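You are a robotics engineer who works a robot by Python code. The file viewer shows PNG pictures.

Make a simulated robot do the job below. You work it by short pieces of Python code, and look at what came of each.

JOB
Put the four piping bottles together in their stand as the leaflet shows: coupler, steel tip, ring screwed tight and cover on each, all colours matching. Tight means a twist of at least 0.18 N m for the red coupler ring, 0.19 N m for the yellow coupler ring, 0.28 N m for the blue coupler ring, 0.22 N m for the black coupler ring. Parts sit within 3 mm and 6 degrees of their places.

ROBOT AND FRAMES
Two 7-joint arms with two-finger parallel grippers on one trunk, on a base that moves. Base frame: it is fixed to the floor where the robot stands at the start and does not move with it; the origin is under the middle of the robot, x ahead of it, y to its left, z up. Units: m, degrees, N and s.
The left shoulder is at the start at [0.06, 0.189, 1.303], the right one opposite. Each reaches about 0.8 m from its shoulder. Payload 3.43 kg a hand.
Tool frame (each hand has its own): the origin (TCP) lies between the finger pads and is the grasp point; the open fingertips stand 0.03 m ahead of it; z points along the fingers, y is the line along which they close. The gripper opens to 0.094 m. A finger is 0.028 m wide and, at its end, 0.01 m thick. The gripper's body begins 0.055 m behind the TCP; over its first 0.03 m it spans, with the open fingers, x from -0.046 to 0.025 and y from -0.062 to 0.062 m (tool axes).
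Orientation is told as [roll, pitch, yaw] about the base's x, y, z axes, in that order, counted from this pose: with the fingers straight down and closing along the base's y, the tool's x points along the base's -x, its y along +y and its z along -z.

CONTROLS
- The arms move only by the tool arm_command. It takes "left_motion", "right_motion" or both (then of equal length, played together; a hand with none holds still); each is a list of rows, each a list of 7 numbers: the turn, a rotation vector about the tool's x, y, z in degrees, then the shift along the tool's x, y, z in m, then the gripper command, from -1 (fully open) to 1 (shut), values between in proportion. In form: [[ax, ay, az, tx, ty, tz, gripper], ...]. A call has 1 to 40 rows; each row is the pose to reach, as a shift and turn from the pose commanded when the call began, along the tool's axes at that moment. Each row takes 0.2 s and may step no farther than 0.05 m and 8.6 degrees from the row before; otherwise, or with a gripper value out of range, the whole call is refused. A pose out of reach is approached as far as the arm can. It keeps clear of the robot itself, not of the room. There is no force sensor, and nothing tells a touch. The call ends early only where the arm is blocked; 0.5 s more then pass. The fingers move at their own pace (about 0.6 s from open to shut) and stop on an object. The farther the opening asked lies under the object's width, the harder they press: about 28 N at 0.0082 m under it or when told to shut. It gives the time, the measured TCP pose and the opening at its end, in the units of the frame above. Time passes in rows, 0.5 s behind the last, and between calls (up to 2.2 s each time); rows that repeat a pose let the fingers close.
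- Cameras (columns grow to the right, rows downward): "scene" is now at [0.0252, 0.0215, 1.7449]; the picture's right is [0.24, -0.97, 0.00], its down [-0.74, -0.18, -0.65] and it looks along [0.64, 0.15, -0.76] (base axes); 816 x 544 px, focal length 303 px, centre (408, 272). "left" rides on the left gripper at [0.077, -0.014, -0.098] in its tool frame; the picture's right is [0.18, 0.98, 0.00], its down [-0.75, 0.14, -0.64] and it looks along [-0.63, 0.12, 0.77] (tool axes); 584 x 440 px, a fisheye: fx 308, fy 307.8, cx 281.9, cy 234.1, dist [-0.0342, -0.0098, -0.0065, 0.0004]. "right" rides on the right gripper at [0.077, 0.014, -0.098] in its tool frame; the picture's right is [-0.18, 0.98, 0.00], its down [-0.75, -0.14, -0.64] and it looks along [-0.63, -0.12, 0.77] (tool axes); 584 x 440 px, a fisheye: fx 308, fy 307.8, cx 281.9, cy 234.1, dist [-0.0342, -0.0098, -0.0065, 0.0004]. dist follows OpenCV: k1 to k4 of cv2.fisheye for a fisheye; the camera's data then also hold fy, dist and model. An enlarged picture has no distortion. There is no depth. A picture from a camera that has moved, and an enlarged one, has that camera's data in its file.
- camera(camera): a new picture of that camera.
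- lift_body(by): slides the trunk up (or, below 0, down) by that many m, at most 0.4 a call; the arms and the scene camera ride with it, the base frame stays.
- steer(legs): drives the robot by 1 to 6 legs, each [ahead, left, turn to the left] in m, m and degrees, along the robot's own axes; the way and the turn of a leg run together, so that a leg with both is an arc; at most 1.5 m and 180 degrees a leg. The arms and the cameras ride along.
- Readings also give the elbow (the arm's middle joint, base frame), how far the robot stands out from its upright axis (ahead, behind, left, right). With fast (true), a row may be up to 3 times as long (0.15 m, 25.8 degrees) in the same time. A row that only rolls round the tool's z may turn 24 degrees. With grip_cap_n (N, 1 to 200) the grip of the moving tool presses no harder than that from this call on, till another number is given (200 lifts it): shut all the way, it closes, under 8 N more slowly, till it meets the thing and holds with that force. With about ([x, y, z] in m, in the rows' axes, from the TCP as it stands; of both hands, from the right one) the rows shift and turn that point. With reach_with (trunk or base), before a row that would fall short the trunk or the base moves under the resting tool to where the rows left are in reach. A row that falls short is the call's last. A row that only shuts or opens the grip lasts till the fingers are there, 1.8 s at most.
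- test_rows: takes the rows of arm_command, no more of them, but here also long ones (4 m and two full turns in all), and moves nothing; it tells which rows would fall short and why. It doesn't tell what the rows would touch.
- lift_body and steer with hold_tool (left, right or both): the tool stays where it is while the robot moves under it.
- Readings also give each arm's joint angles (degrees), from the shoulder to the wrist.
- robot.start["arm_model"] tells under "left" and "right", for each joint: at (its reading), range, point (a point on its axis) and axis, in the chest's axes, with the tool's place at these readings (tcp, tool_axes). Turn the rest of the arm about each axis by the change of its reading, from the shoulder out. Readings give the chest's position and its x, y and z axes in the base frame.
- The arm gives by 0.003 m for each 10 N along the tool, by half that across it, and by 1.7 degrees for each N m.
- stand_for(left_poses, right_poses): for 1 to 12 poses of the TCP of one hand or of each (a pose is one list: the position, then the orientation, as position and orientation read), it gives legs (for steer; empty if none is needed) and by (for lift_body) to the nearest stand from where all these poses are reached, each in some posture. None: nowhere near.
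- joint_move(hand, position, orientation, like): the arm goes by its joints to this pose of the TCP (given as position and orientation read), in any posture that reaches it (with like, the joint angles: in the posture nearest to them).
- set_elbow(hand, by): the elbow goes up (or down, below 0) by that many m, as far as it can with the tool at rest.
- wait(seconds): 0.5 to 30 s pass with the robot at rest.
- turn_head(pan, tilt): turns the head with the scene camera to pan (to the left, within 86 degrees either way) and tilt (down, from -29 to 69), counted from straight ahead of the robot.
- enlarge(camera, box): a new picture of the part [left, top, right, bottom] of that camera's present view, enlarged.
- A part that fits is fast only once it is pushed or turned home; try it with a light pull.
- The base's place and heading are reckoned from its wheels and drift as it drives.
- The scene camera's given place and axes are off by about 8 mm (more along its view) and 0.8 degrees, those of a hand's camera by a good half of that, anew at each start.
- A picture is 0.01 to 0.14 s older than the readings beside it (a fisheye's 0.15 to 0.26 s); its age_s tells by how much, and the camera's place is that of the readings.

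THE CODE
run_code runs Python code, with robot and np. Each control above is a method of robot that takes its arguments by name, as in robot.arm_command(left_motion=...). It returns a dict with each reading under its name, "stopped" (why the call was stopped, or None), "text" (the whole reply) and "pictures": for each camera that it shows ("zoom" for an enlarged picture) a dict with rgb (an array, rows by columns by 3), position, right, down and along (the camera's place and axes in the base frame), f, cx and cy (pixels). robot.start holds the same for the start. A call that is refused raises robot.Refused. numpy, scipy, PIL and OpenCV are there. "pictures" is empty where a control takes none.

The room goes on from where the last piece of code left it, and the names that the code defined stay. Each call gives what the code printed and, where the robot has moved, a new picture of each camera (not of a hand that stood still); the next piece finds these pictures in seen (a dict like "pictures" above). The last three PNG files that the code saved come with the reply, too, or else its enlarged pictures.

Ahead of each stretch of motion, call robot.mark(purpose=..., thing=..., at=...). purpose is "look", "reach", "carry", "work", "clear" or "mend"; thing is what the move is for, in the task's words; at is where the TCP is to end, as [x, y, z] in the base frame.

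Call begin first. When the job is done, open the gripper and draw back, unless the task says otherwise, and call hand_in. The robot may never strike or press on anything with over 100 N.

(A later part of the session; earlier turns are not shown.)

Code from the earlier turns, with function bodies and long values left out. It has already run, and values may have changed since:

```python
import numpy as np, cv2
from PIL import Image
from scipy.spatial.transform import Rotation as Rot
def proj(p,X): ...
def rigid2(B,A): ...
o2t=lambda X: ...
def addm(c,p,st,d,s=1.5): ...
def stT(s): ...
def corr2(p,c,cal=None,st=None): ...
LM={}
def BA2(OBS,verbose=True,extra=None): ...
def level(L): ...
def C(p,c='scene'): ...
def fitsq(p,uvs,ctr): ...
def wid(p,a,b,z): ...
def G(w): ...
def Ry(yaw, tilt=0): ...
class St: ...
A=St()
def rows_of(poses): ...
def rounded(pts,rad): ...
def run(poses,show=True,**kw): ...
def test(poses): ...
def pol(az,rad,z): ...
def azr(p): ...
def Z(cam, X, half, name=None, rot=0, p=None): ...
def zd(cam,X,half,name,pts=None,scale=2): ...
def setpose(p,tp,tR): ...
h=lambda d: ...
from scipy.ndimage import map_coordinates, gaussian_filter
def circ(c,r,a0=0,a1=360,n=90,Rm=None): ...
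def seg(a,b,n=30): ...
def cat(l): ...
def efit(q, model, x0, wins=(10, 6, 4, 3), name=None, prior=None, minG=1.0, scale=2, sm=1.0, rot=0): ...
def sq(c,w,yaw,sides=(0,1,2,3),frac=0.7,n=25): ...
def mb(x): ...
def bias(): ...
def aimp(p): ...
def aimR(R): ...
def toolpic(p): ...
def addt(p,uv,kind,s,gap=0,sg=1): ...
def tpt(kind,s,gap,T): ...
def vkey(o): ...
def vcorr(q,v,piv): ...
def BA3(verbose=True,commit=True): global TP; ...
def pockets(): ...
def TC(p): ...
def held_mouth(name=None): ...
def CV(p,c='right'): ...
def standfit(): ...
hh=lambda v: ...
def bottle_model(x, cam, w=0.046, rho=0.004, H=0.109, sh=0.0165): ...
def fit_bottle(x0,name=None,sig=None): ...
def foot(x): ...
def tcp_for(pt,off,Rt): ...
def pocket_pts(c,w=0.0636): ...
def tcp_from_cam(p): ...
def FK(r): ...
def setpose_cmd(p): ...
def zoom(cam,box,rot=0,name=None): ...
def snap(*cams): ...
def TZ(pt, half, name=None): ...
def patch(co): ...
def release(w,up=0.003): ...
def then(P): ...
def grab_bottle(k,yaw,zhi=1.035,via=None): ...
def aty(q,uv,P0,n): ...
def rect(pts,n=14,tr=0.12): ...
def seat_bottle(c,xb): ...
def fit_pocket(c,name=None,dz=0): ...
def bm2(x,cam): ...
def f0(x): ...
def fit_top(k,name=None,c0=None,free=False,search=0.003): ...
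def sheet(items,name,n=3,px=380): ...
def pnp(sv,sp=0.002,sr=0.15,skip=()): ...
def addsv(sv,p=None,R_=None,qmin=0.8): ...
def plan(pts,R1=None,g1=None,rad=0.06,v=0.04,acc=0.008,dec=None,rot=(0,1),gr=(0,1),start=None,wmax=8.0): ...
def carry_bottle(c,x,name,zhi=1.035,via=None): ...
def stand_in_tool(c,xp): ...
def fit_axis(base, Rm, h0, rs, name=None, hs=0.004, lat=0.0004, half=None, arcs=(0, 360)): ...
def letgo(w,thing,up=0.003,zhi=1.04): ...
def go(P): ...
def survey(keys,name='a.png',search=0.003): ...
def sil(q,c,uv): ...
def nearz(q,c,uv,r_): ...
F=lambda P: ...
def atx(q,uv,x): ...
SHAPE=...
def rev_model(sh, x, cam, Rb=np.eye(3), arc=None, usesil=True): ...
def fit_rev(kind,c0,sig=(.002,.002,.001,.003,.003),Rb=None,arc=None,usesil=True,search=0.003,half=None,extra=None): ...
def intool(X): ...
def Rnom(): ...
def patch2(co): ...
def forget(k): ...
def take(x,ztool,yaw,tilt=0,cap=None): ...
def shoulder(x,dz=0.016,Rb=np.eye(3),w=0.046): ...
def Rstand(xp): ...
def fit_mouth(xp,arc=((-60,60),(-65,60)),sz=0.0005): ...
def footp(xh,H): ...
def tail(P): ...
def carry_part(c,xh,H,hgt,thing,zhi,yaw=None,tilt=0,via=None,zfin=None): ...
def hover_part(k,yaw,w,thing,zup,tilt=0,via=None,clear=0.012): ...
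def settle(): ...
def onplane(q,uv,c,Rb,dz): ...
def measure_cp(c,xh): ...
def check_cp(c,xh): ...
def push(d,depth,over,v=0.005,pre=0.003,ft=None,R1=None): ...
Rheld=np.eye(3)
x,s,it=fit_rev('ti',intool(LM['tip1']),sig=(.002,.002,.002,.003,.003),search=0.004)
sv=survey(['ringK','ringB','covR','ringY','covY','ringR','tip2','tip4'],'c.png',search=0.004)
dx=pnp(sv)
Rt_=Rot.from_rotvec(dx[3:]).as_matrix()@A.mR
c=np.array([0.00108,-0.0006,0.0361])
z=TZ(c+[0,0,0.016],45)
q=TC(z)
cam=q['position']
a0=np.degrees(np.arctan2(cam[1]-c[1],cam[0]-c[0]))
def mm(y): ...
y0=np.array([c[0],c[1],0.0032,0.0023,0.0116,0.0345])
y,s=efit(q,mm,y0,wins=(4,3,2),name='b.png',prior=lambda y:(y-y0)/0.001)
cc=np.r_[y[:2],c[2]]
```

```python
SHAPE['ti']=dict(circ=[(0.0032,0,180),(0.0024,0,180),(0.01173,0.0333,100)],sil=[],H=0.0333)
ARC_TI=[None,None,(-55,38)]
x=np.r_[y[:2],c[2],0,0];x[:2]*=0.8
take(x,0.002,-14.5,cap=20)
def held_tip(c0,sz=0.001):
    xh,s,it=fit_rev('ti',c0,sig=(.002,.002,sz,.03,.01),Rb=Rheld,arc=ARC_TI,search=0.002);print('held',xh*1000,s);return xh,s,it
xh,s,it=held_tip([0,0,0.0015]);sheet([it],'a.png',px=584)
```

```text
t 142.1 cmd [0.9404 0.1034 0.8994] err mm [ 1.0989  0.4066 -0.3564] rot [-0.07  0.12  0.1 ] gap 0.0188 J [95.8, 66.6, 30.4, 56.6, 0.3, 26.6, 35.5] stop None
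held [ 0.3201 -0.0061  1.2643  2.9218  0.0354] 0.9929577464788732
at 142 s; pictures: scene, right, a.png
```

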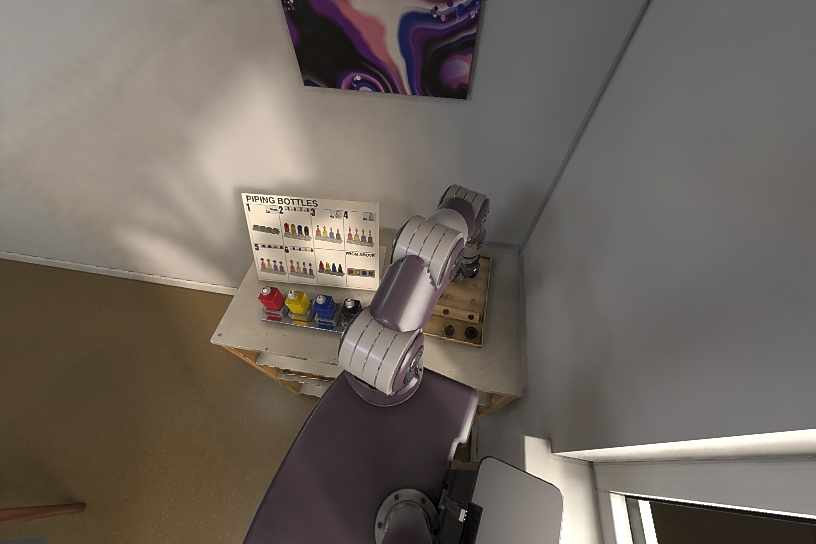

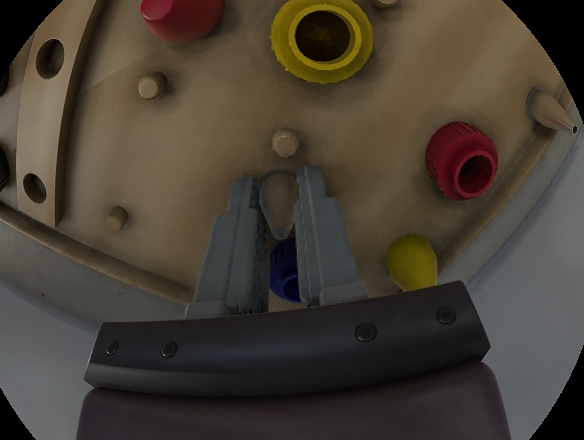

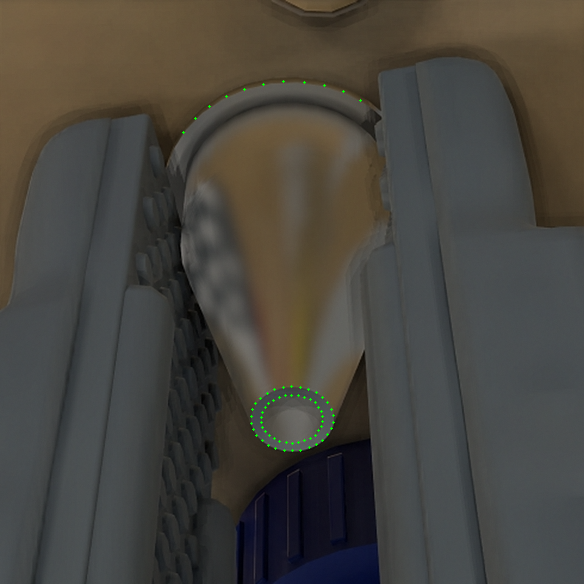

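```python
HC=0.0928
def fit_cp_on(xp,arc=(0,0,(-60,55),(-50,50))):
    Rb=Rstand(xp);c0=xp[:3]-Rb[:,2]*HC
    return fit_rev('cp',c0,sig=(.002,.002,.0002,.001,.001),Rb=Rb,arc=arc,search=0.002,half=45)
def measure_tip(c,xh):
    xh,s0,it=held_tip(xh[:3],0.0005)
    xp,s=fit_pocket(c);xm,s2,it2=fit_cp_on(xp);print('coupler',xm*1000,s2,'vs pocket axis',Rstand(xp).T@(xm[:3]-xp[:3])*1000);sheet([it,it2],'a.png',px=584)
    d=xm[:3]-footp(xh,0.0333);print('offset',d*1000);return xh,d,min(s0,s,s2)
carry_part('R',xh,0.0333,HC+0.009,'steel tip onto the red bottle',1.07,via=[np.r_[0.72,0.19,1.07]],zfin=0.023)
settle();xh,d,s=measure_tip('R',xh)
```

```text
t 148.7 cmd [0.4151 0.4021 1.0427] err mm [ 0.7977 -1.4052  0.1786] rot [ 0.13 -0.15  0.14] gap 0.0189 J [14.3, 46.5, 27.8, 67.6, -0.3, 37.9, 62.8] stop None
held [ 0.2767 -0.0368  1.4093  3.5515 -1.5071] 0.9366197183098591
pocket in tool [  0.8902   1.1449 134.8584] vs model [ 0.5689  1.2482 -1.5058] [-0.002   0.6536  0.2197] 1.0
coupler [ 0.4414  0.1317 42.0663  0.0022 -0.0023] 0.9482758620689655 vs pocket axis [  0.6052  -1.0106 -92.7913]
offset [0.2148 0.2867 7.3572]
at 149 s; pictures: scene, right, a.png
```

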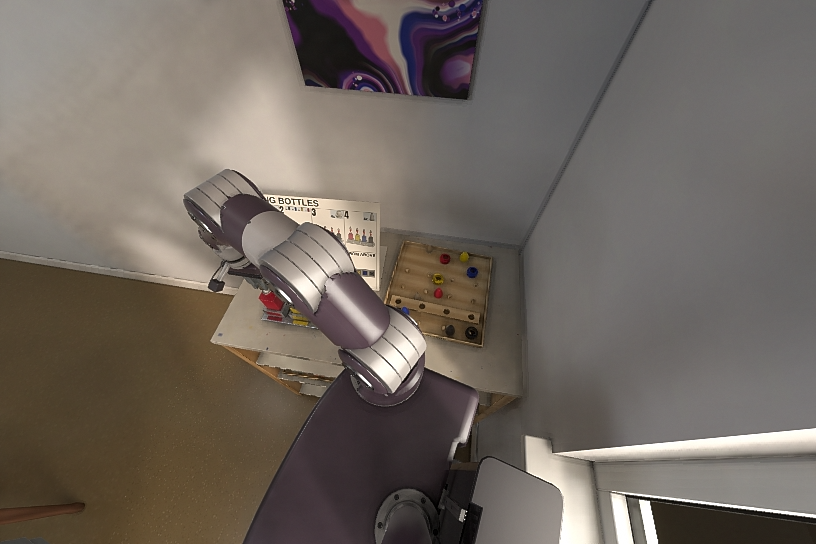

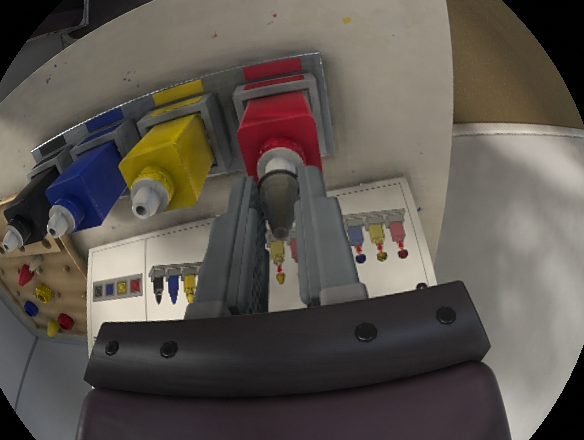

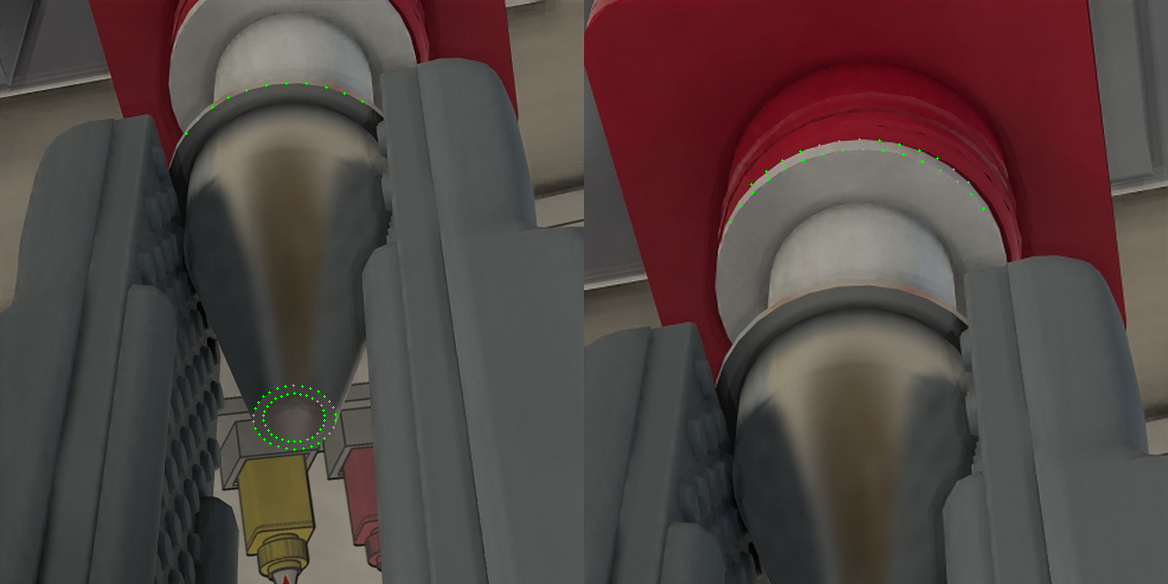

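```python
def check_tip(c,xh):
    xh2,s,it=held_tip(xh[:3],0.0005)
    xp,s=fit_pocket(c,None,0.001);hgt=(xp[:3]-xh2[:3])@Rstand(xp)[:,2]*1000;print('tip top over rim',hgt)
    z=TZ([0,0,0.03],50,'b.png');return hgt
push(d,0.014,0.002,v=0.005)
hgt=check_tip('R',xh);assert 110.8<hgt<113.4
letgo(0.032,'steel tip on the red bottle',up=0.0015,zhi=1.075)
def hover_part(k,yaw,w,thing,zup,tilt=0,via=None,clear=0.012,off=(0,0),deep=0.013):
    R1=Ry(yaw,tilt);tg=LM[k]+[0,0,clear]-R1@[off[0],off[1],0.03]
    robot.mark(purpose='reach',thing=thing,at=[float(x) for x in tg-[0,0,clear+deep]])
    a=np.r_[A.p[:2],zup];b=tg+[0,0,0.055]
    dv=(b-a)[:2];mid=np.r_[a[:2]+dv*0.55,zup]
    go(tail(plan([a]+(via or[mid])+[b,tg],R1,G(w),rad=[0.02]+[0.08]*len(via or[0])+[0.035],rot=(0.17,0.88),gr=(0.25,0.7))))
hover_part('tip2',36.5,0.028,'steel tip for the yellow bottle',1.075,via=[np.r_[0.66,0.22,1.07]],clear=0.006,off=(0.004,0),deep=0.029)
settle()
x,s,it=fit_rev('ti',intool(LM['tip2']),sig=(.002,.002,.001,.003,.003),search=0.004);print(x*1000,s,intool(LM['tip2'])*1000);sheet([it],'a.png',px=584)
z=TZ([0,0,0.06],75);q=TC(z);Image.fromarray(z['rgb']).resize((1168,1168),Image.BICUBIC).save('c.png')
```

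```text
t 150.8 cmd [0.4148 0.4022 1.0194] err mm [-0.1532  0.2143  2.2358] rot [ 0.21 -0.09  0.14] gap 0.0189 J [14.2, 49.7, 28.0, 65.6, -0.2, 36.3, 62.8] stop None
held [ 0.3941 -0.0201  1.2685 -0.2412 13.6838] 0.9788732394366197
pocket in tool [  0.0946   0.4866 114.7682] vs model [-0.0119  0.8767  1.7613] [-0.002   0.0038  0.1946] 0.923469387755102
tip top over rim 113.49976003128806
Traceback (most recent call last):
  File "code87", line 7, in <module>
    hgt=check_tip('R',xh);assert 110.8<hgt<113.4
                                 ^^^^^^^^^^^^^^^
AssertionError
at 151 s; pictures: scene, right, b.png
```

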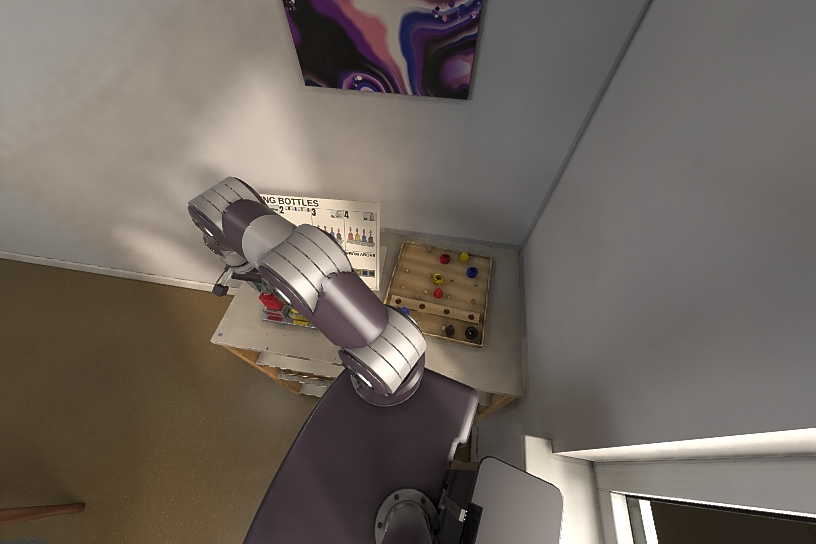

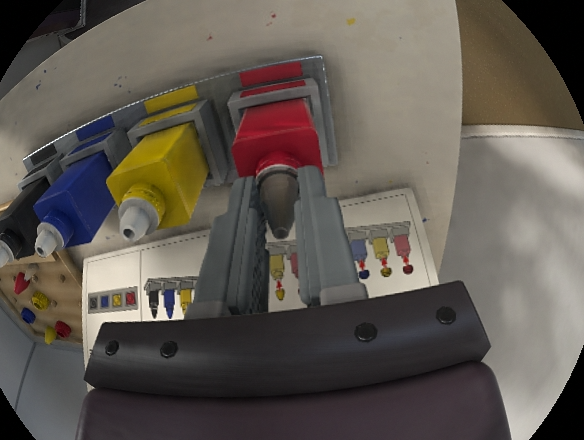

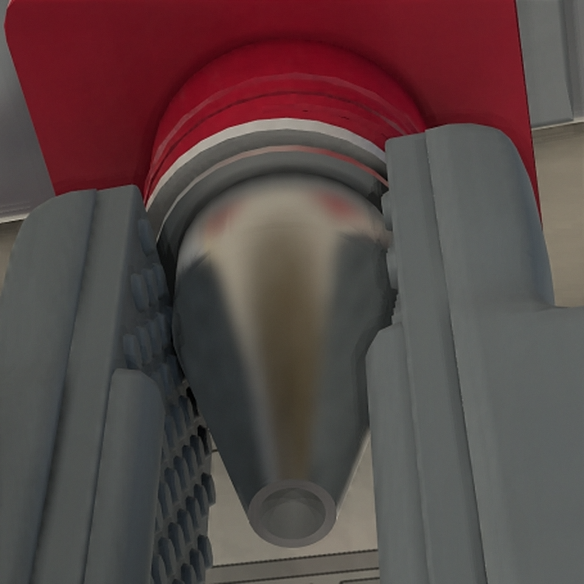

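```python
letgo(0.032,'steel tip on the red bottle',up=0.0025,zhi=1.075)
def hover_part(k,yaw,w,thing,zup,tilt=0,via=None,clear=0.012,off=(0,0),deep=0.013):
    R1=Ry(yaw,tilt);tg=LM[k]+[0,0,clear]-R1@[off[0],off[1],0.03]
    robot.mark(purpose='reach',thing=thing,at=[float(x) for x in tg-[0,0,clear+deep]])
    a=np.r_[A.p[:2],zup];b=tg+[0,0,0.055]
    dv=(b-a)[:2];mid=np.r_[a[:2]+dv*0.55,zup]
    go(tail(plan([a]+(via or[mid])+[b,tg],R1,G(w),rad=[0.02]+[0.08]*len(via or[0])+[0.035],rot=(0.17,0.88),gr=(0.25,0.7))))
hover_part('tip2',36.5,0.028,'steel tip for the yellow bottle',1.08,via=[np.r_[0.67,0.21,1.075]],clear=0.006,off=(0.004,0),deep=0.029)
settle()
x,s,it=fit_rev('ti',intool(LM['tip2']),sig=(.002,.002,.001,.003,.003),search=0.004);print(x*1000,s,intool(LM['tip2'])*1000);sheet([it],'a.png',px=584)
z=TZ([0,0,0.06],75);q=TC(z);Image.fromarray(z['rgb']).resize((1168,1168),Image.BICUBIC).save('c.png')
```

```text
t 157.5 cmd [0.784  0.1468 0.9334] err mm [-0.2699  0.1644  0.9152] rot [-0.02 -0.14  0.3 ] gap 0.028 J [78.8, 42.9, 47.1, 83.0, -0.3, 6.8, 1.8] stop None
[ 3.6286  0.6251 35.5437 -1.4279  3.4803] 0.9107142857142857 [ 4. -0. 36.]
at 158 s; pictures: scene, right, a.png, c.png
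```

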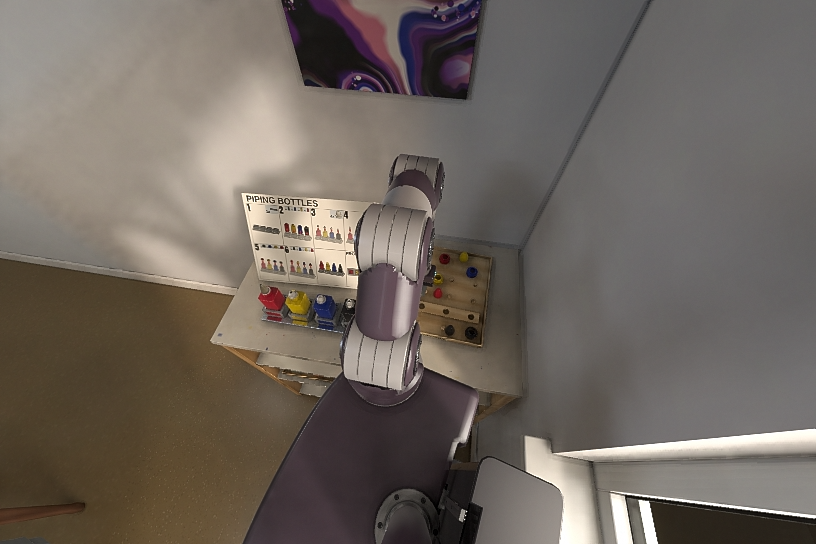

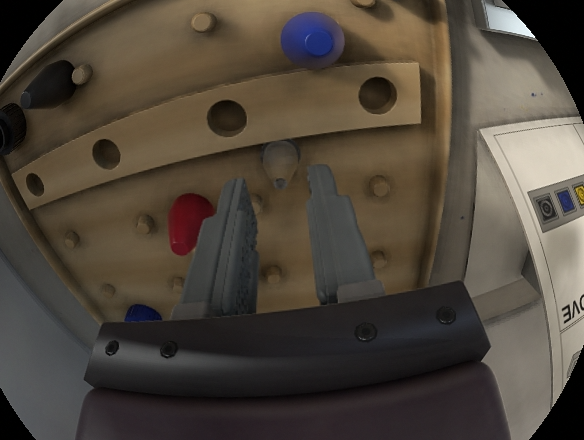

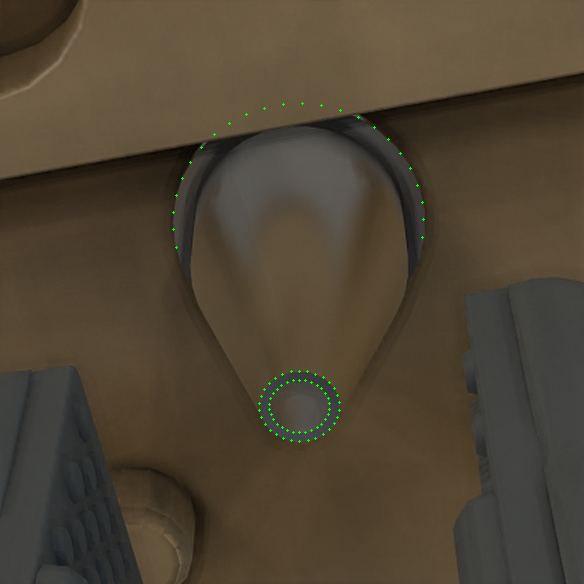

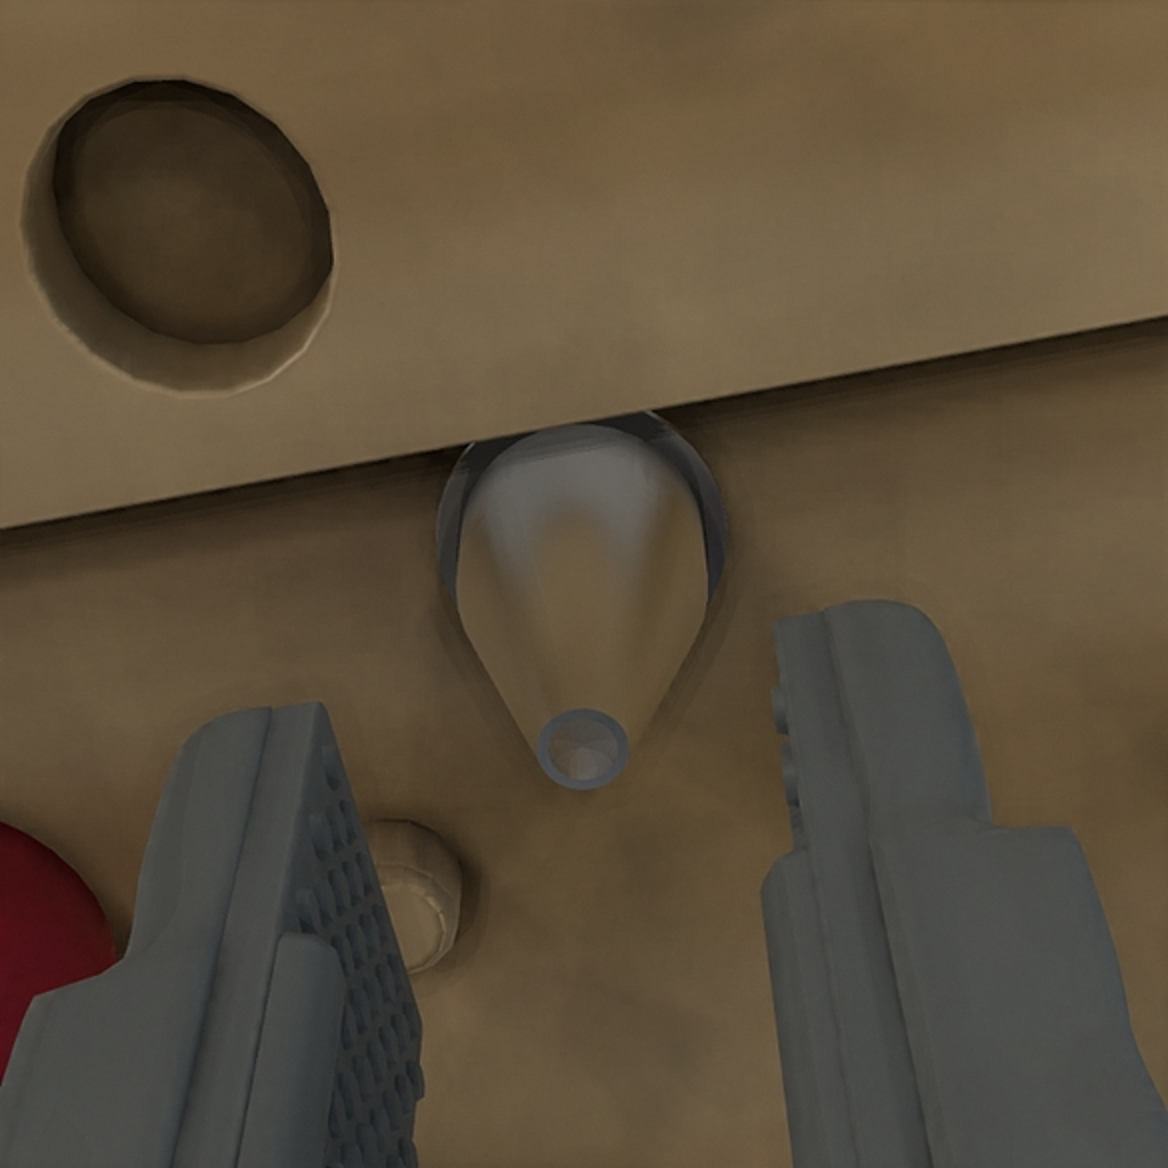

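```python
I3=np.eye(3)
print('bar',[onplane(q,hh(uv),x[:3],I3,0.0242) for uv in[(200,492),(580,423),(950,356)]])
print('peg near edge',onplane(q,hh((400,821)),x[:3],I3,0.0333),onplane(q,hh((400,882)),x[:3],I3,0.027))
```

```text
bar [array([ 13.6, -26.6,  24.2]), array([13.3,  2.5, 24.2]), array([13. , 29.8, 24.2])]
peg near edge [-22.8 -20.9  33.3] [-25.1 -21.   27. ]
at 158 s; pictures: none, as the robot has not moved
```

```python
def take(x,ztool,yaw,tilt=0,cap=None,off=(0,0),gain=0.85):
    R1=Ry(yaw,tilt);top=A.p+A.R@x[:3];tg=top-R1@[off[0],off[1],ztool];tg[:2]=A.p[:2]+(tg[:2]-A.p[:2])*gain
    P=plan([np.r_[tg[:2],A.p[2]-0.005],tg],R1,v=0.008,acc=0.004,dec=0.003,rad=0.003,rot=(0,0.4));P+=[(P[-1][0],P[-1][1],1.0)]
    t=test(P)
    if 'every row' not in t: print(t);raise RuntimeError('reach')
    run(P,**({'grip_cap_n':cap} if cap else {}));snap()
take(x,0.0025,36.5,cap=20,off=(0.005,0))
xh,s,it=held_tip([0.0045,0,0.0018]);sheet([it],'c.png',px=584)
assert s>0.7 and abs(A.gap-0.019)<0.0015
carry_part('Y',xh,0.0333,HC+0.009,'steel tip onto the yellow bottle',1.07,via=[np.r_[0.69,0.2,1.065]],zfin=0.023)
settle();xh,d,s=measure_tip('Y',xh)
```

```text
t 160.8 cmd [0.7846 0.148  0.9003] err mm [0.909  0.6439 0.7588] rot [-0.14  0.02  0.1 ] gap 0.019 J [78.7, 49.8, 46.7, 77.6, -1.7, 5.8, 3.4] stop None
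held [ 4.9411 -1.3724  2.7633  0.2203  5.0811] 0.8943661971830985
t 165.4 cmd [0.4727 0.3413 1.0442] err mm [-0.056  -1.7256  0.3799] rot [-0.08 -0.06  0.14] gap 0.019 J [20.3, 33.9, 36.0, 83.2, -0.3, 26.8, 56.7] stop None
held [ 4.8688 -1.3697  2.8173 -2.1453 -0.3926] 0.9084507042253521
pocket in tool [  5.1055  -0.0684 137.0957] vs model [-0.0048  1.3113 -0.7671] [-0.0017 -0.0013  0.1827] 0.9948979591836735
coupler [ 4.2983  0.8933 44.2909 -0.0055  0.0104] 0.9827586206896551 vs pocket axis [ -0.8056   0.9674 -92.8048]
offset [-0.5574  2.1916  8.1737]
at 166 s; pictures: scene, right, c.png, a.png
```

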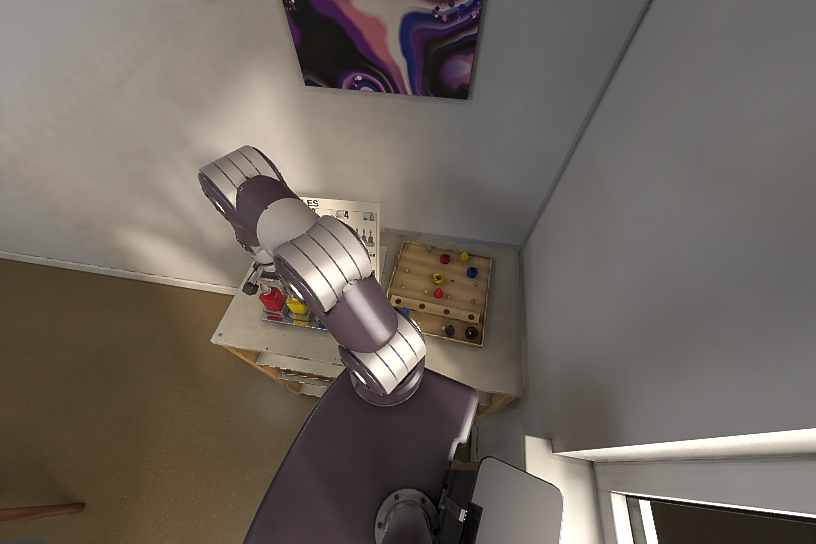

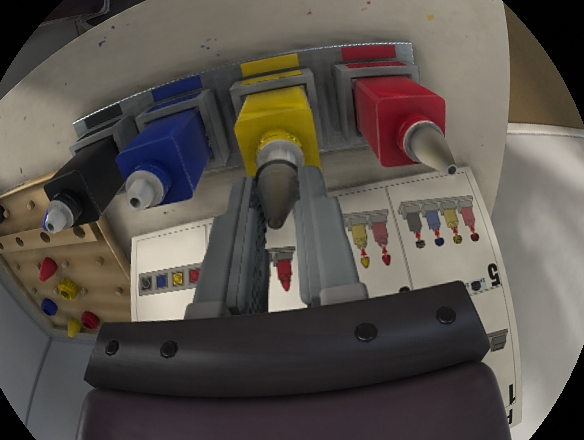

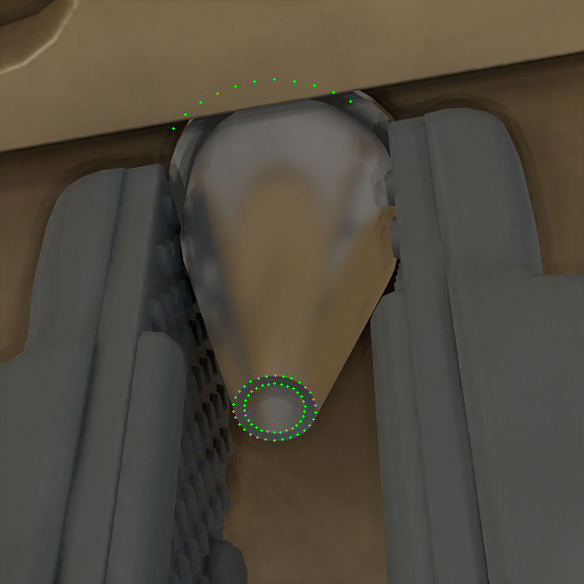

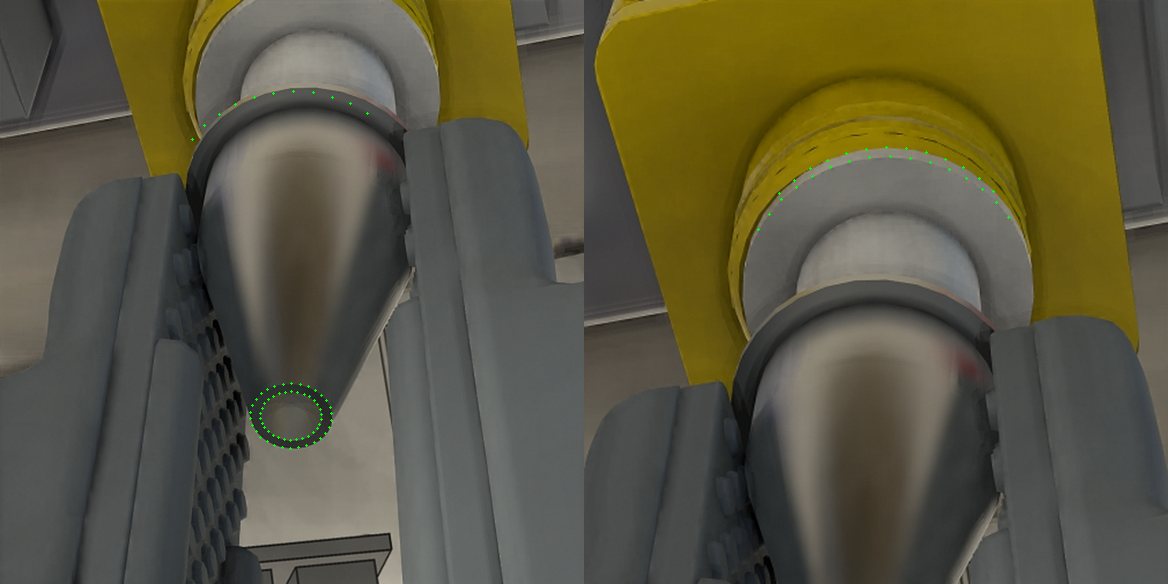

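```python
def held_tip(c0,sz=0.001):
    best=None
    for tx in(0,-0.045,0.045):
        Rb=Rot.from_rotvec([tx,0,0]).as_matrix()@Rheld
        xh,s,it=fit_rev('ti',c0,sig=(.002,.002,sz,.1,.05),Rb=Rb,arc=ARC_TI,search=0.002);xh[3]+=tx
        if best is None or s>best[1]+0.005: best=(xh,s,it)
        if s>0.97: break
    print('held',best[0]*1000,best[1]);return best
xh,d,s=measure_tip('Y',xh)
```

```text
held [  5.132   -1.3069   2.4296 -43.7004   4.8822] 0.9859154929577465
pocket in tool [  5.1079  -0.0583 137.0842] vs model [-0.0024  1.3215 -0.7787] [-0.0016 -0.0013  0.1762] 0.9948979591836735
coupler [ 4.3046  0.8937 44.2793 -0.0052  0.0103] 0.9827586206896551 vs pocket axis [ -0.802    0.9574 -92.8049]
offset [-0.99    0.7458  8.5818]
at 166 s; pictures: a.png
```

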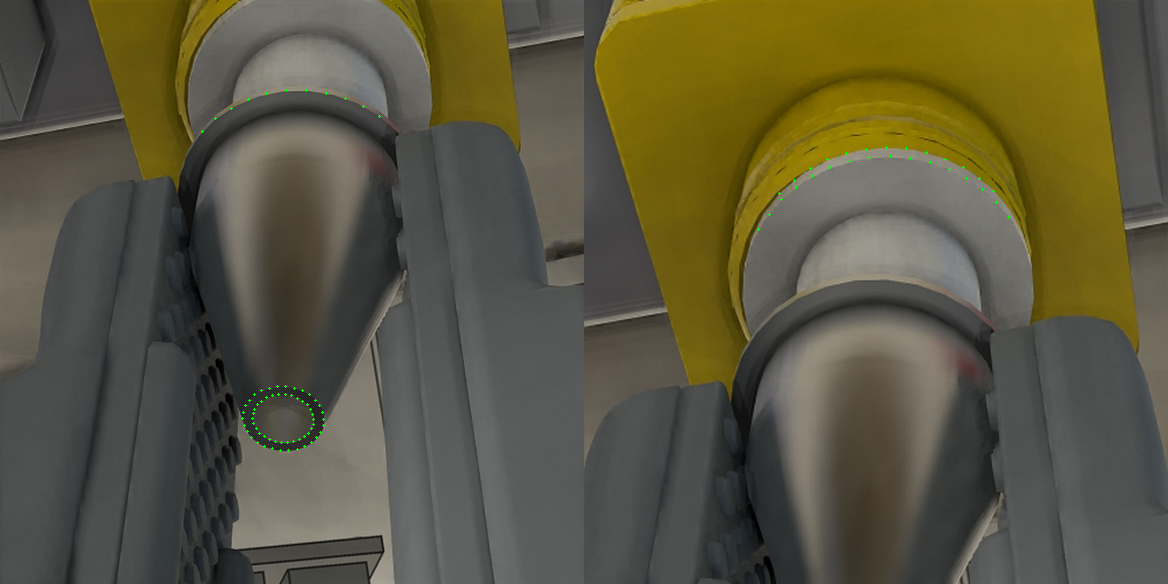

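```python
def upright(xh):
    a=A.R@Rot.from_rotvec([xh[3],xh[4],0]).apply(Rheld[:,2]);ax=np.cross(a,[0,0,-1.]);n=np.linalg.norm(ax)
    return A.R if n<0.014 else Rot.from_rotvec(ax/n*np.arcsin(n)).as_matrix()@A.R
def seat_tip(c,xh,d):
    push(d*[0.9,0.9,1],0.014,0.0015,v=0.005,ft=footp(xh,0.0333),R1=upright(xh))
    hgt=check_tip(c,xh);assert 111<hgt<114.3
seat_tip('Y',xh,d)
letgo(0.032,'steel tip on the yellow bottle',up=0.002,zhi=1.075)
hover_part('tip4',36.5,0.028,'steel tip for the blue bottle',1.08,via=[np.r_[0.70,0.2,1.075],np.r_[0.83,0.19,1.03]],clear=0.006,off=(-0.003,0),deep=0.029)
settle()
x,s,it=fit_rev('ti',intool(LM['tip4']),sig=(.002,.002,.001,.003,.003),search=0.004);print(x*1000,s,intool(LM['tip4'])*1000);sheet([it],'a.png',px=584)
z=TZ([0,0,0.055],75);q=TC(z);Image.fromarray(z['rgb']).resize((1168,1168),Image.BICUBIC).save('c.png')
```

```text
t 167.8 cmd [0.4718 0.3435 1.0201] err mm [ 0.8352 -1.2932  3.8639] rot [ 0.08 -0.09  0.14] gap 0.019 J [19.5, 38.8, 35.4, 79.6, -3.3, 28.0, 60.3] stop None
held [  5.6488  -1.1761   1.9409 -42.2171  10.1574] 0.9718309859154929
pocket in tool [  6.133    1.8822 115.3195] vs model [-0.2496  0.5199  1.5213] [-0.0008 -0.0014  0.0371] 0.9693877551020408
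tip top over rim 113.40490954959083
t 173.6 cmd [0.9416 0.2619 0.9334] err mm [1.4201 0.8351 1.3036] rot [-0.36 -0.02  0.2 ] gap 0.0281 J [79.6, 80.0, 14.0, 40.2, -0.3, 45.8, 0.9] stop None
[-2.2523  0.8134 36.0935 -4.4475 -0.6741] 1.0 [-3. -0. 36.]
at 174 s; pictures: scene, right, b.png, a.png, c.png
```

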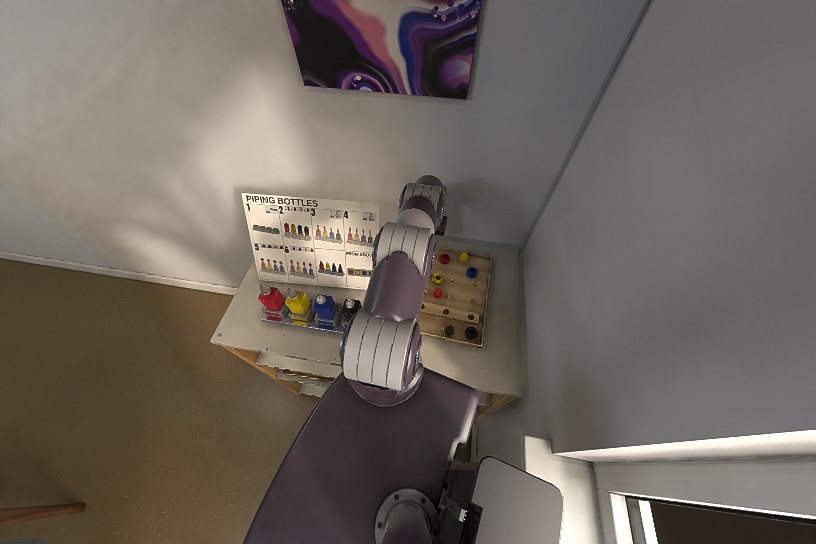

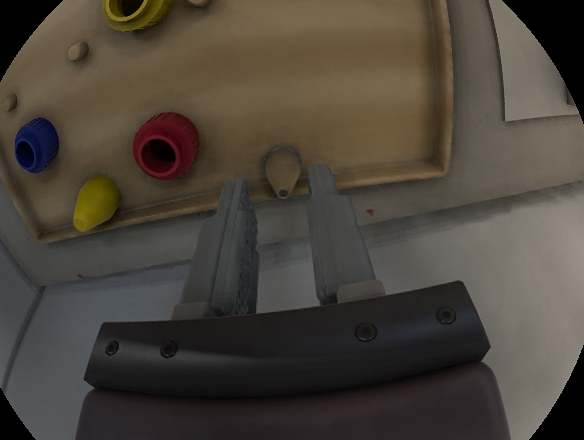

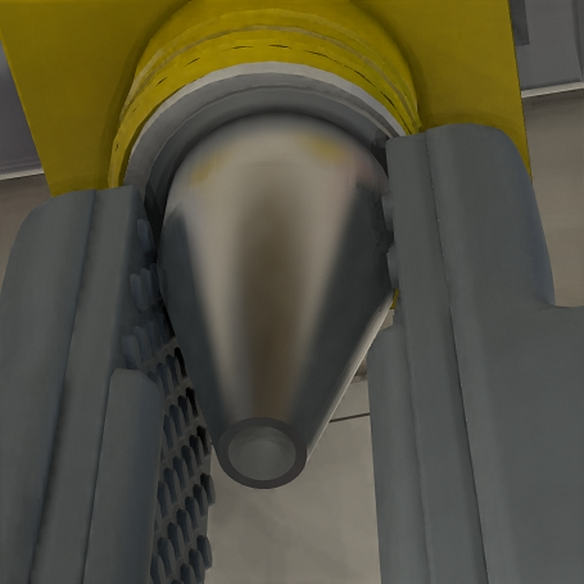

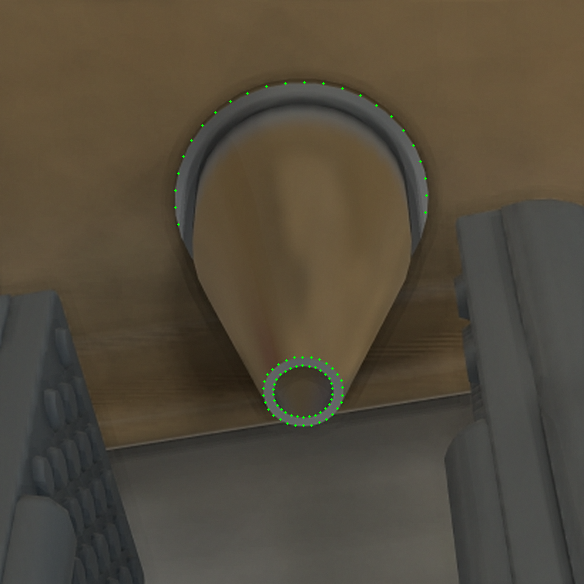

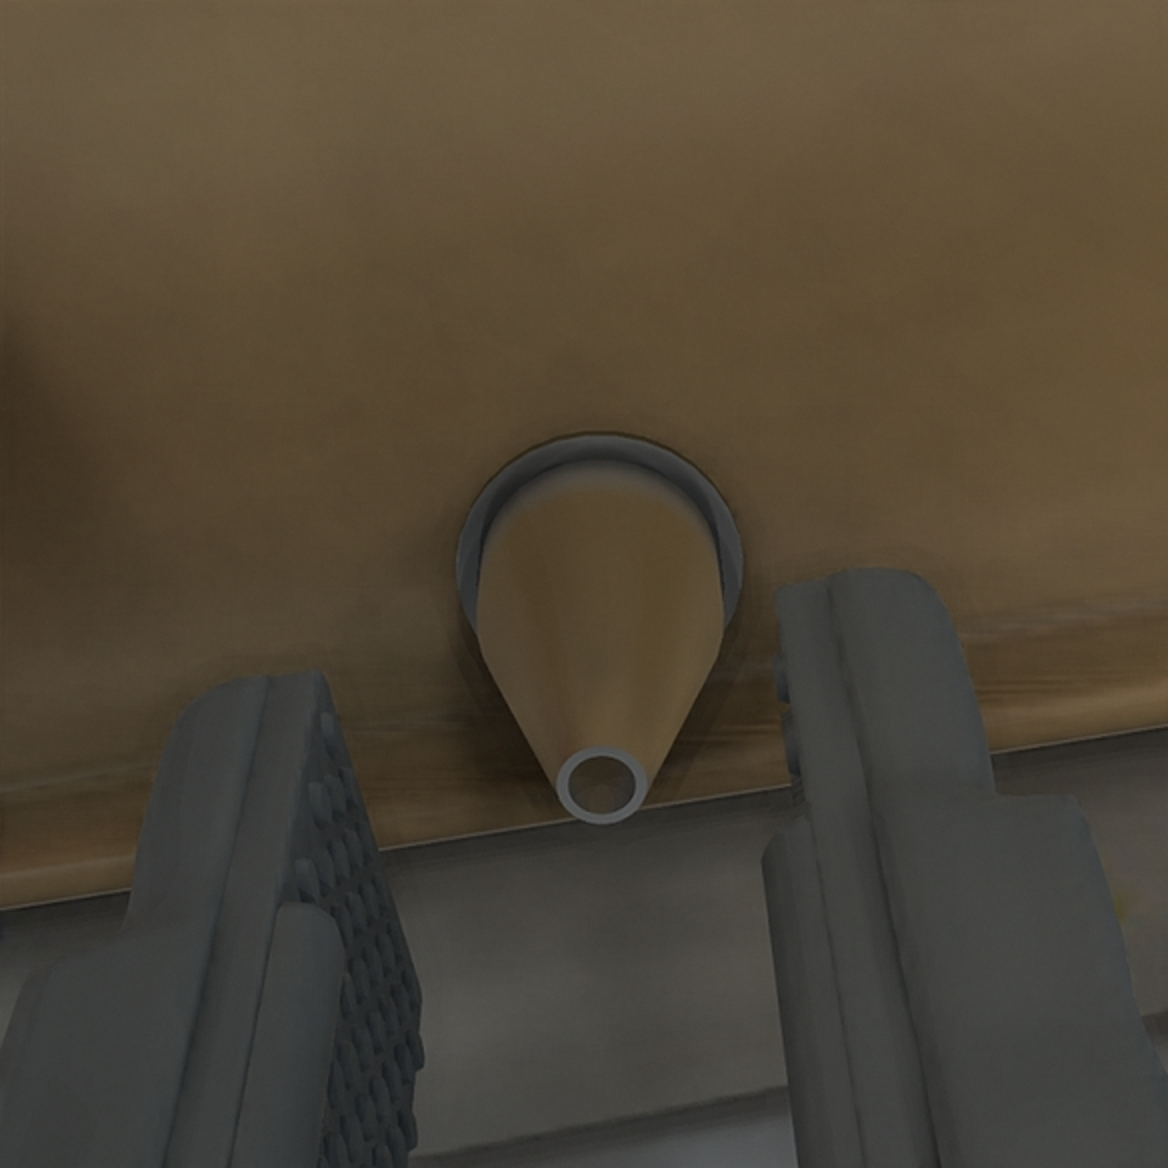

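```python
w_=onplane(q,hh((1060,606)),x[:3],I3,0.0333);print('wall foot',w_,'rim outer',onplane(q,hh((700,803)),x[:3],I3,0.022))
assert w_[0]<-14
take(x,0.002,36.5,cap=20,off=(-0.0035,0),gain=1)
xh,s,it=held_tip([-0.0035,0,0.0015]);sheet([it],'c.png',px=584)
assert s>0.7 and abs(A.gap-0.019)<0.0015
carry_part('B',xh,0.0333,HC+0.009,'steel tip onto the blue bottle',1.07,via=[np.r_[0.82,0.185,1.02],np.r_[0.70,0.19,1.068]],zfin=0.023)
settle();xh,d,s=measure_tip('B',xh)
```

```text
wall foot [-10.6  37.4  33.3] rim outer [-16.7   5.4  22. ]
Traceback (most recent call last):
  File "code93", line 3, in <module>
    assert w_[0]<-14
           ^^^^^^^^^
AssertionError
at 174 s; pictures: none, as the robot has not moved
```

```python
take(x,0.002,36.5,cap=20,off=(-0.006,0),gain=0.95)
xh,s,it=held_tip([-0.006,0,0.0015]);sheet([it],'c.png',px=584)
assert s>0.7 and abs(A.gap-0.019)<0.0015
carry_part('B',xh,0.0333,HC+0.009,'steel tip onto the blue bottle',1.07,via=[np.r_[0.82,0.185,1.02],np.r_[0.70,0.19,1.068]],zfin=0.023)
settle();xh,d,s=measure_tip('B',xh)
```

```text
t 177.2 cmd [0.9383 0.2604 0.8993] err mm [0.9417 1.2317 1.297 ] rot [-0.  -0.   0.1] gap 0.0187 J [79.5, 87.5, 11.6, 35.2, 0.0, 45.6, 1.1] stop None
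held [-5.9596 -0.209   0.7582 -3.4923  7.4294] 0.9788732394366197
t 181.9 cmd [0.5199 0.2685 1.0422] err mm [-0.3317 -2.319   0.0857] rot [-0.05  0.22  0.04] gap 0.0187 J [27.1, 23.4, 42.8, 98.5, 0.4, 15.3, 49.4] stop None
held [ -8.34    -0.5428   2.3866 -12.8658  12.9667] 0.9577464788732395
pocket in tool [ -6.8792   0.8801 134.1172] vs model [-1.167   0.9727 -1.7399] [-0.0018  0.0024  0.1704] 1.0
coupler [-6.0417  0.8993 41.3193 -0.0017  0.0004] 0.9655172413793103 vs pocket axis [  0.8415   0.0192 -92.7979]
offset [1.8666 1.0137 5.6383]
at 182 s; pictures: scene, right, c.png, a.png
```

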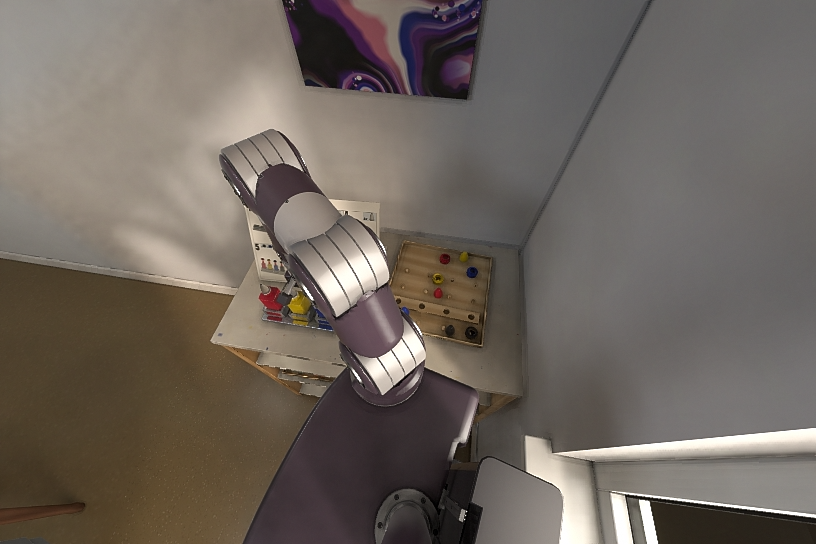

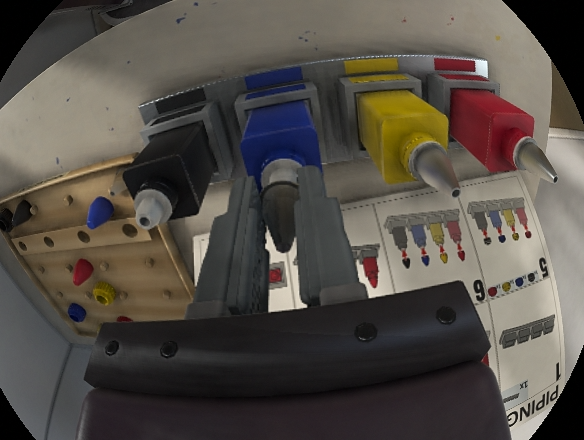

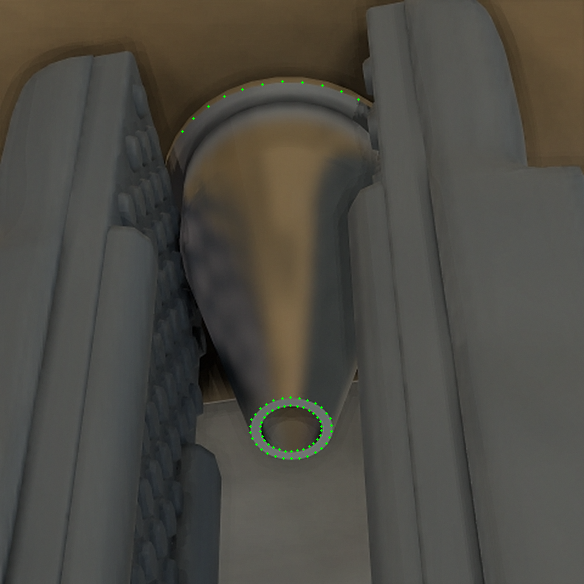

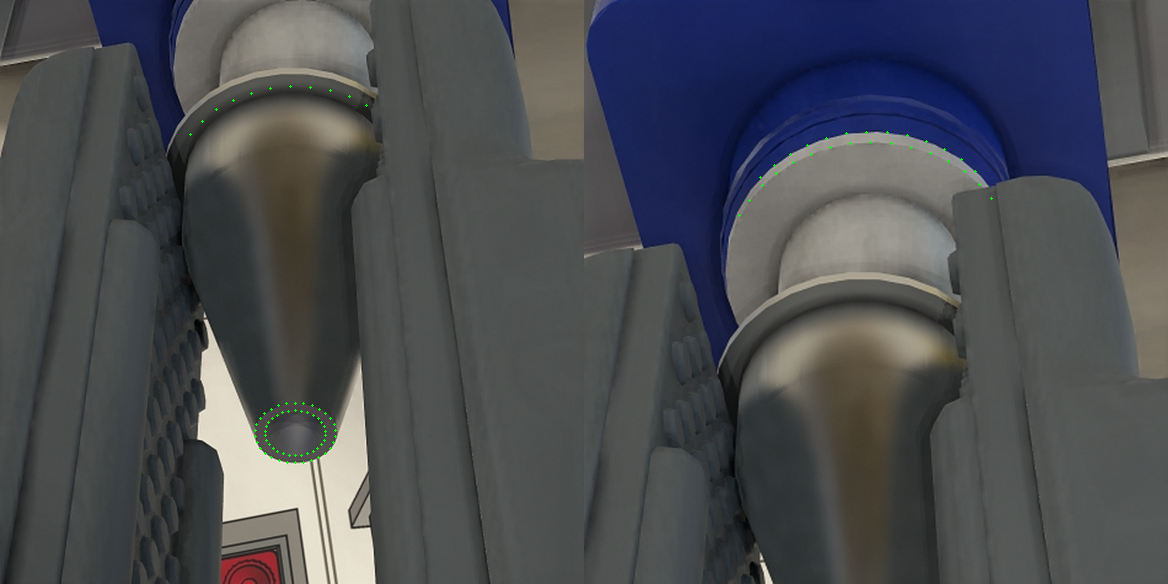

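```python
SHAPE['th']=dict(circ=[(0.0032,0,180),(0.0024,0,180),(0.01173,0.0335,100),(0.01173,0.0325,100)],sil=[],H=0.0333)
def held_tip(c0,sz=0.001,dbg=False):
    res=[];piv=np.array(c0)+Rheld[:,2]*0.026
    for tx in(0,-0.045,0.045):
      for ty in(0,0.05,-0.05,0.1,-0.1):
        Rb=Rot.from_rotvec([tx,ty,0]).as_matrix()@Rheld
        xh,s,it=fit_rev('th',piv-Rb[:,2]*0.026,sig=(.002,.002,sz,.1,.1),Rb=Rb,arc=[None,None,(-55,38),(-55,38)],search=0.001);xh[3]+=tx;xh[4]+=ty
        q=it[0];im=gaussian_filter(q['rgb'].astype(float),(1,1,0));gm=np.sqrt((np.gradient(im,axis=0)**2+np.gradient(im,axis=1)**2).sum(-1))
        u=proj(q,it[1]);e=np.sqrt(map_coordinates(gm,[u[:,1],u[:,0]],order=1,mode='nearest')).mean()
        res.append((e*s,xh,s,it))
        if dbg:print(tx,ty,xh*1000,round(s,2),round(e,2))
      if max(r_[2] for r_ in res)>0.96: break
    _,xh,s,it=max(res,key=lambda r_:r_[0])
    print('held',xh*1000,s);return xh,s,it
xh,s,it=held_tip([-0.006,0,0.0009],0.0005,True);sheet([it],'a.png',px=584)
```

```text
0 0 [-8.2098 -0.5278  2.2679 -2.8097 15.1833] 0.94 3.63
0 0.05 [-6.9781 -0.3056  0.8565  6.3819 53.2268] 0.82 4.05
0 -0.05 [ -4.1623  -1.1225   0.9127 -28.1753 -42.9303] 0.54 2.64
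0 0.1 [ -8.1221  -0.1146   1.0773  -5.8085 105.9554] 0.63 3.73
0 -0.1 [  -2.4266   -1.1086    1.006   -23.9939 -105.0146] 0.51 2.42
-0.045 0 [ -8.4108  -0.5453   2.4398 -45.7641   7.6482] 0.91 3.47
-0.045 0.05 [-6.6319 -0.2642  0.5196 -9.9433 58.279 ] 0.99 4.68
-0.045 -0.05 [ -4.0636  -1.4475   0.8916 -51.0237 -44.4218] 0.65 2.98
-0.045 0.1 [ -9.5921  -1.4688   3.0327 -49.5145 124.6542] 0.66 3.57
-0.045 -0.1 [  -0.8153   -1.3023   -0.7212  -51.296  -125.4821] 0.63 2.61
held [-6.6319 -0.2642  0.5196 -9.9433 58.279 ] 0.9878048780487805
at 182 s; pictures: a.png
```

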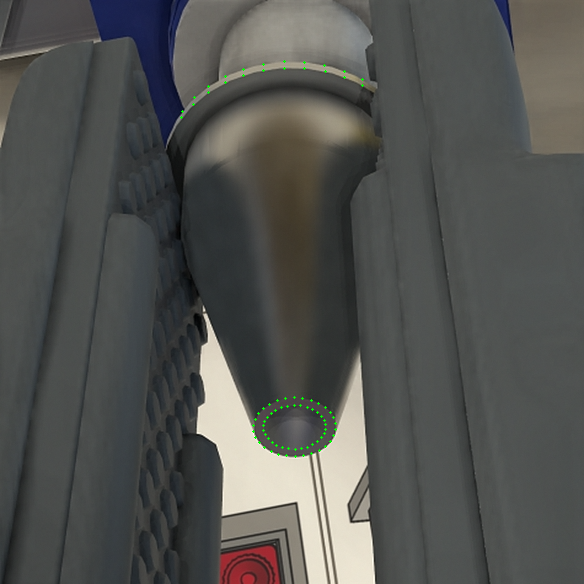

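```python
xp,s=fit_pocket('B');xm,s2,it2=fit_cp_on(xp);d=xm[:3]-footp(xh,0.0333);print(d*1000)
def check_tip(c,xh):
    Rheld_=Rheld.copy();xh2,s,it=held_tip(xh[:3]+Rot.from_rotvec([xh[3],xh[4],0]).apply(Rheld[:,2])*0.026-Rheld[:,2]*0.026,0.0005)
    xp,s=fit_pocket(c,None,0.001);hgt=(xp[:3]-xh2[:3])@Rstand(xp)[:,2]*1000;print('tip top over rim',hgt)
    z=TZ([0,0,0.03],50,'b.png');return hgt
seat_tip('B',xh,d)
letgo(0.032,'steel tip on the blue bottle',up=0.002,zhi=1.075)
hover_part('tip3',36.5,0.025,'steel tip for the black bottle',1.075,via=[np.r_[0.645,0.16,1.07]],clear=0.006,deep=0.025)
settle()
x,s,it=fit_rev('ti',intool(LM['tip3']),sig=(.002,.002,.001,.003,.003),search=0.004);print(x*1000,s,intool(LM['tip3'])*1000);sheet([it],'a.png',px=584)
z=TZ([0.005,0,0.06],75);q=TC(z);Image.fromarray(z['rgb']).resize((1168,1168),Image.BICUBIC).save('c.png')
```

```text
pocket in tool [ -6.8768   0.8839 134.1013] vs model [-1.1646  0.9766 -1.7558] [-0.0018  0.0024  0.168 ] 1.0
[-1.3428  0.8334  7.5422]
t 184.1 cmd [0.5187 0.2689 1.0188] err mm [-0.1593 -0.864   2.6595] rot [ 0.02 -0.07  0.02] gap 0.0187 J [25.0, 25.0, 46.9, 95.5, -15.1, 11.2, 66.7] stop None
held [-8.1889 -0.5088  2.2185 -7.8591 21.4882] 0.9512195121951219
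pocket in tool [ -0.5969   0.7573 113.3457] vs model [-0.6975  0.8144  0.6709] [-0.0013  0.0024  0.0596] 0.9744897959183674
tip top over rim 111.3879697280558
t 188.5 cmd [0.6577 0.1485 0.9335] err mm [ 1.1458 -0.7306  2.1165] rot [ 0.12 -0.16  0.2 ] gap 0.0254 J [60.5, 22.7, 75.9, 81.1, -16.0, 0.1, 36.0] stop None
[-0.3632  0.8795 36.3839 -1.1064  0.9499] 0.9821428571428572 [ 0.  0. 36.]
at 189 s; pictures: scene, right, b.png, a.png, c.png
```

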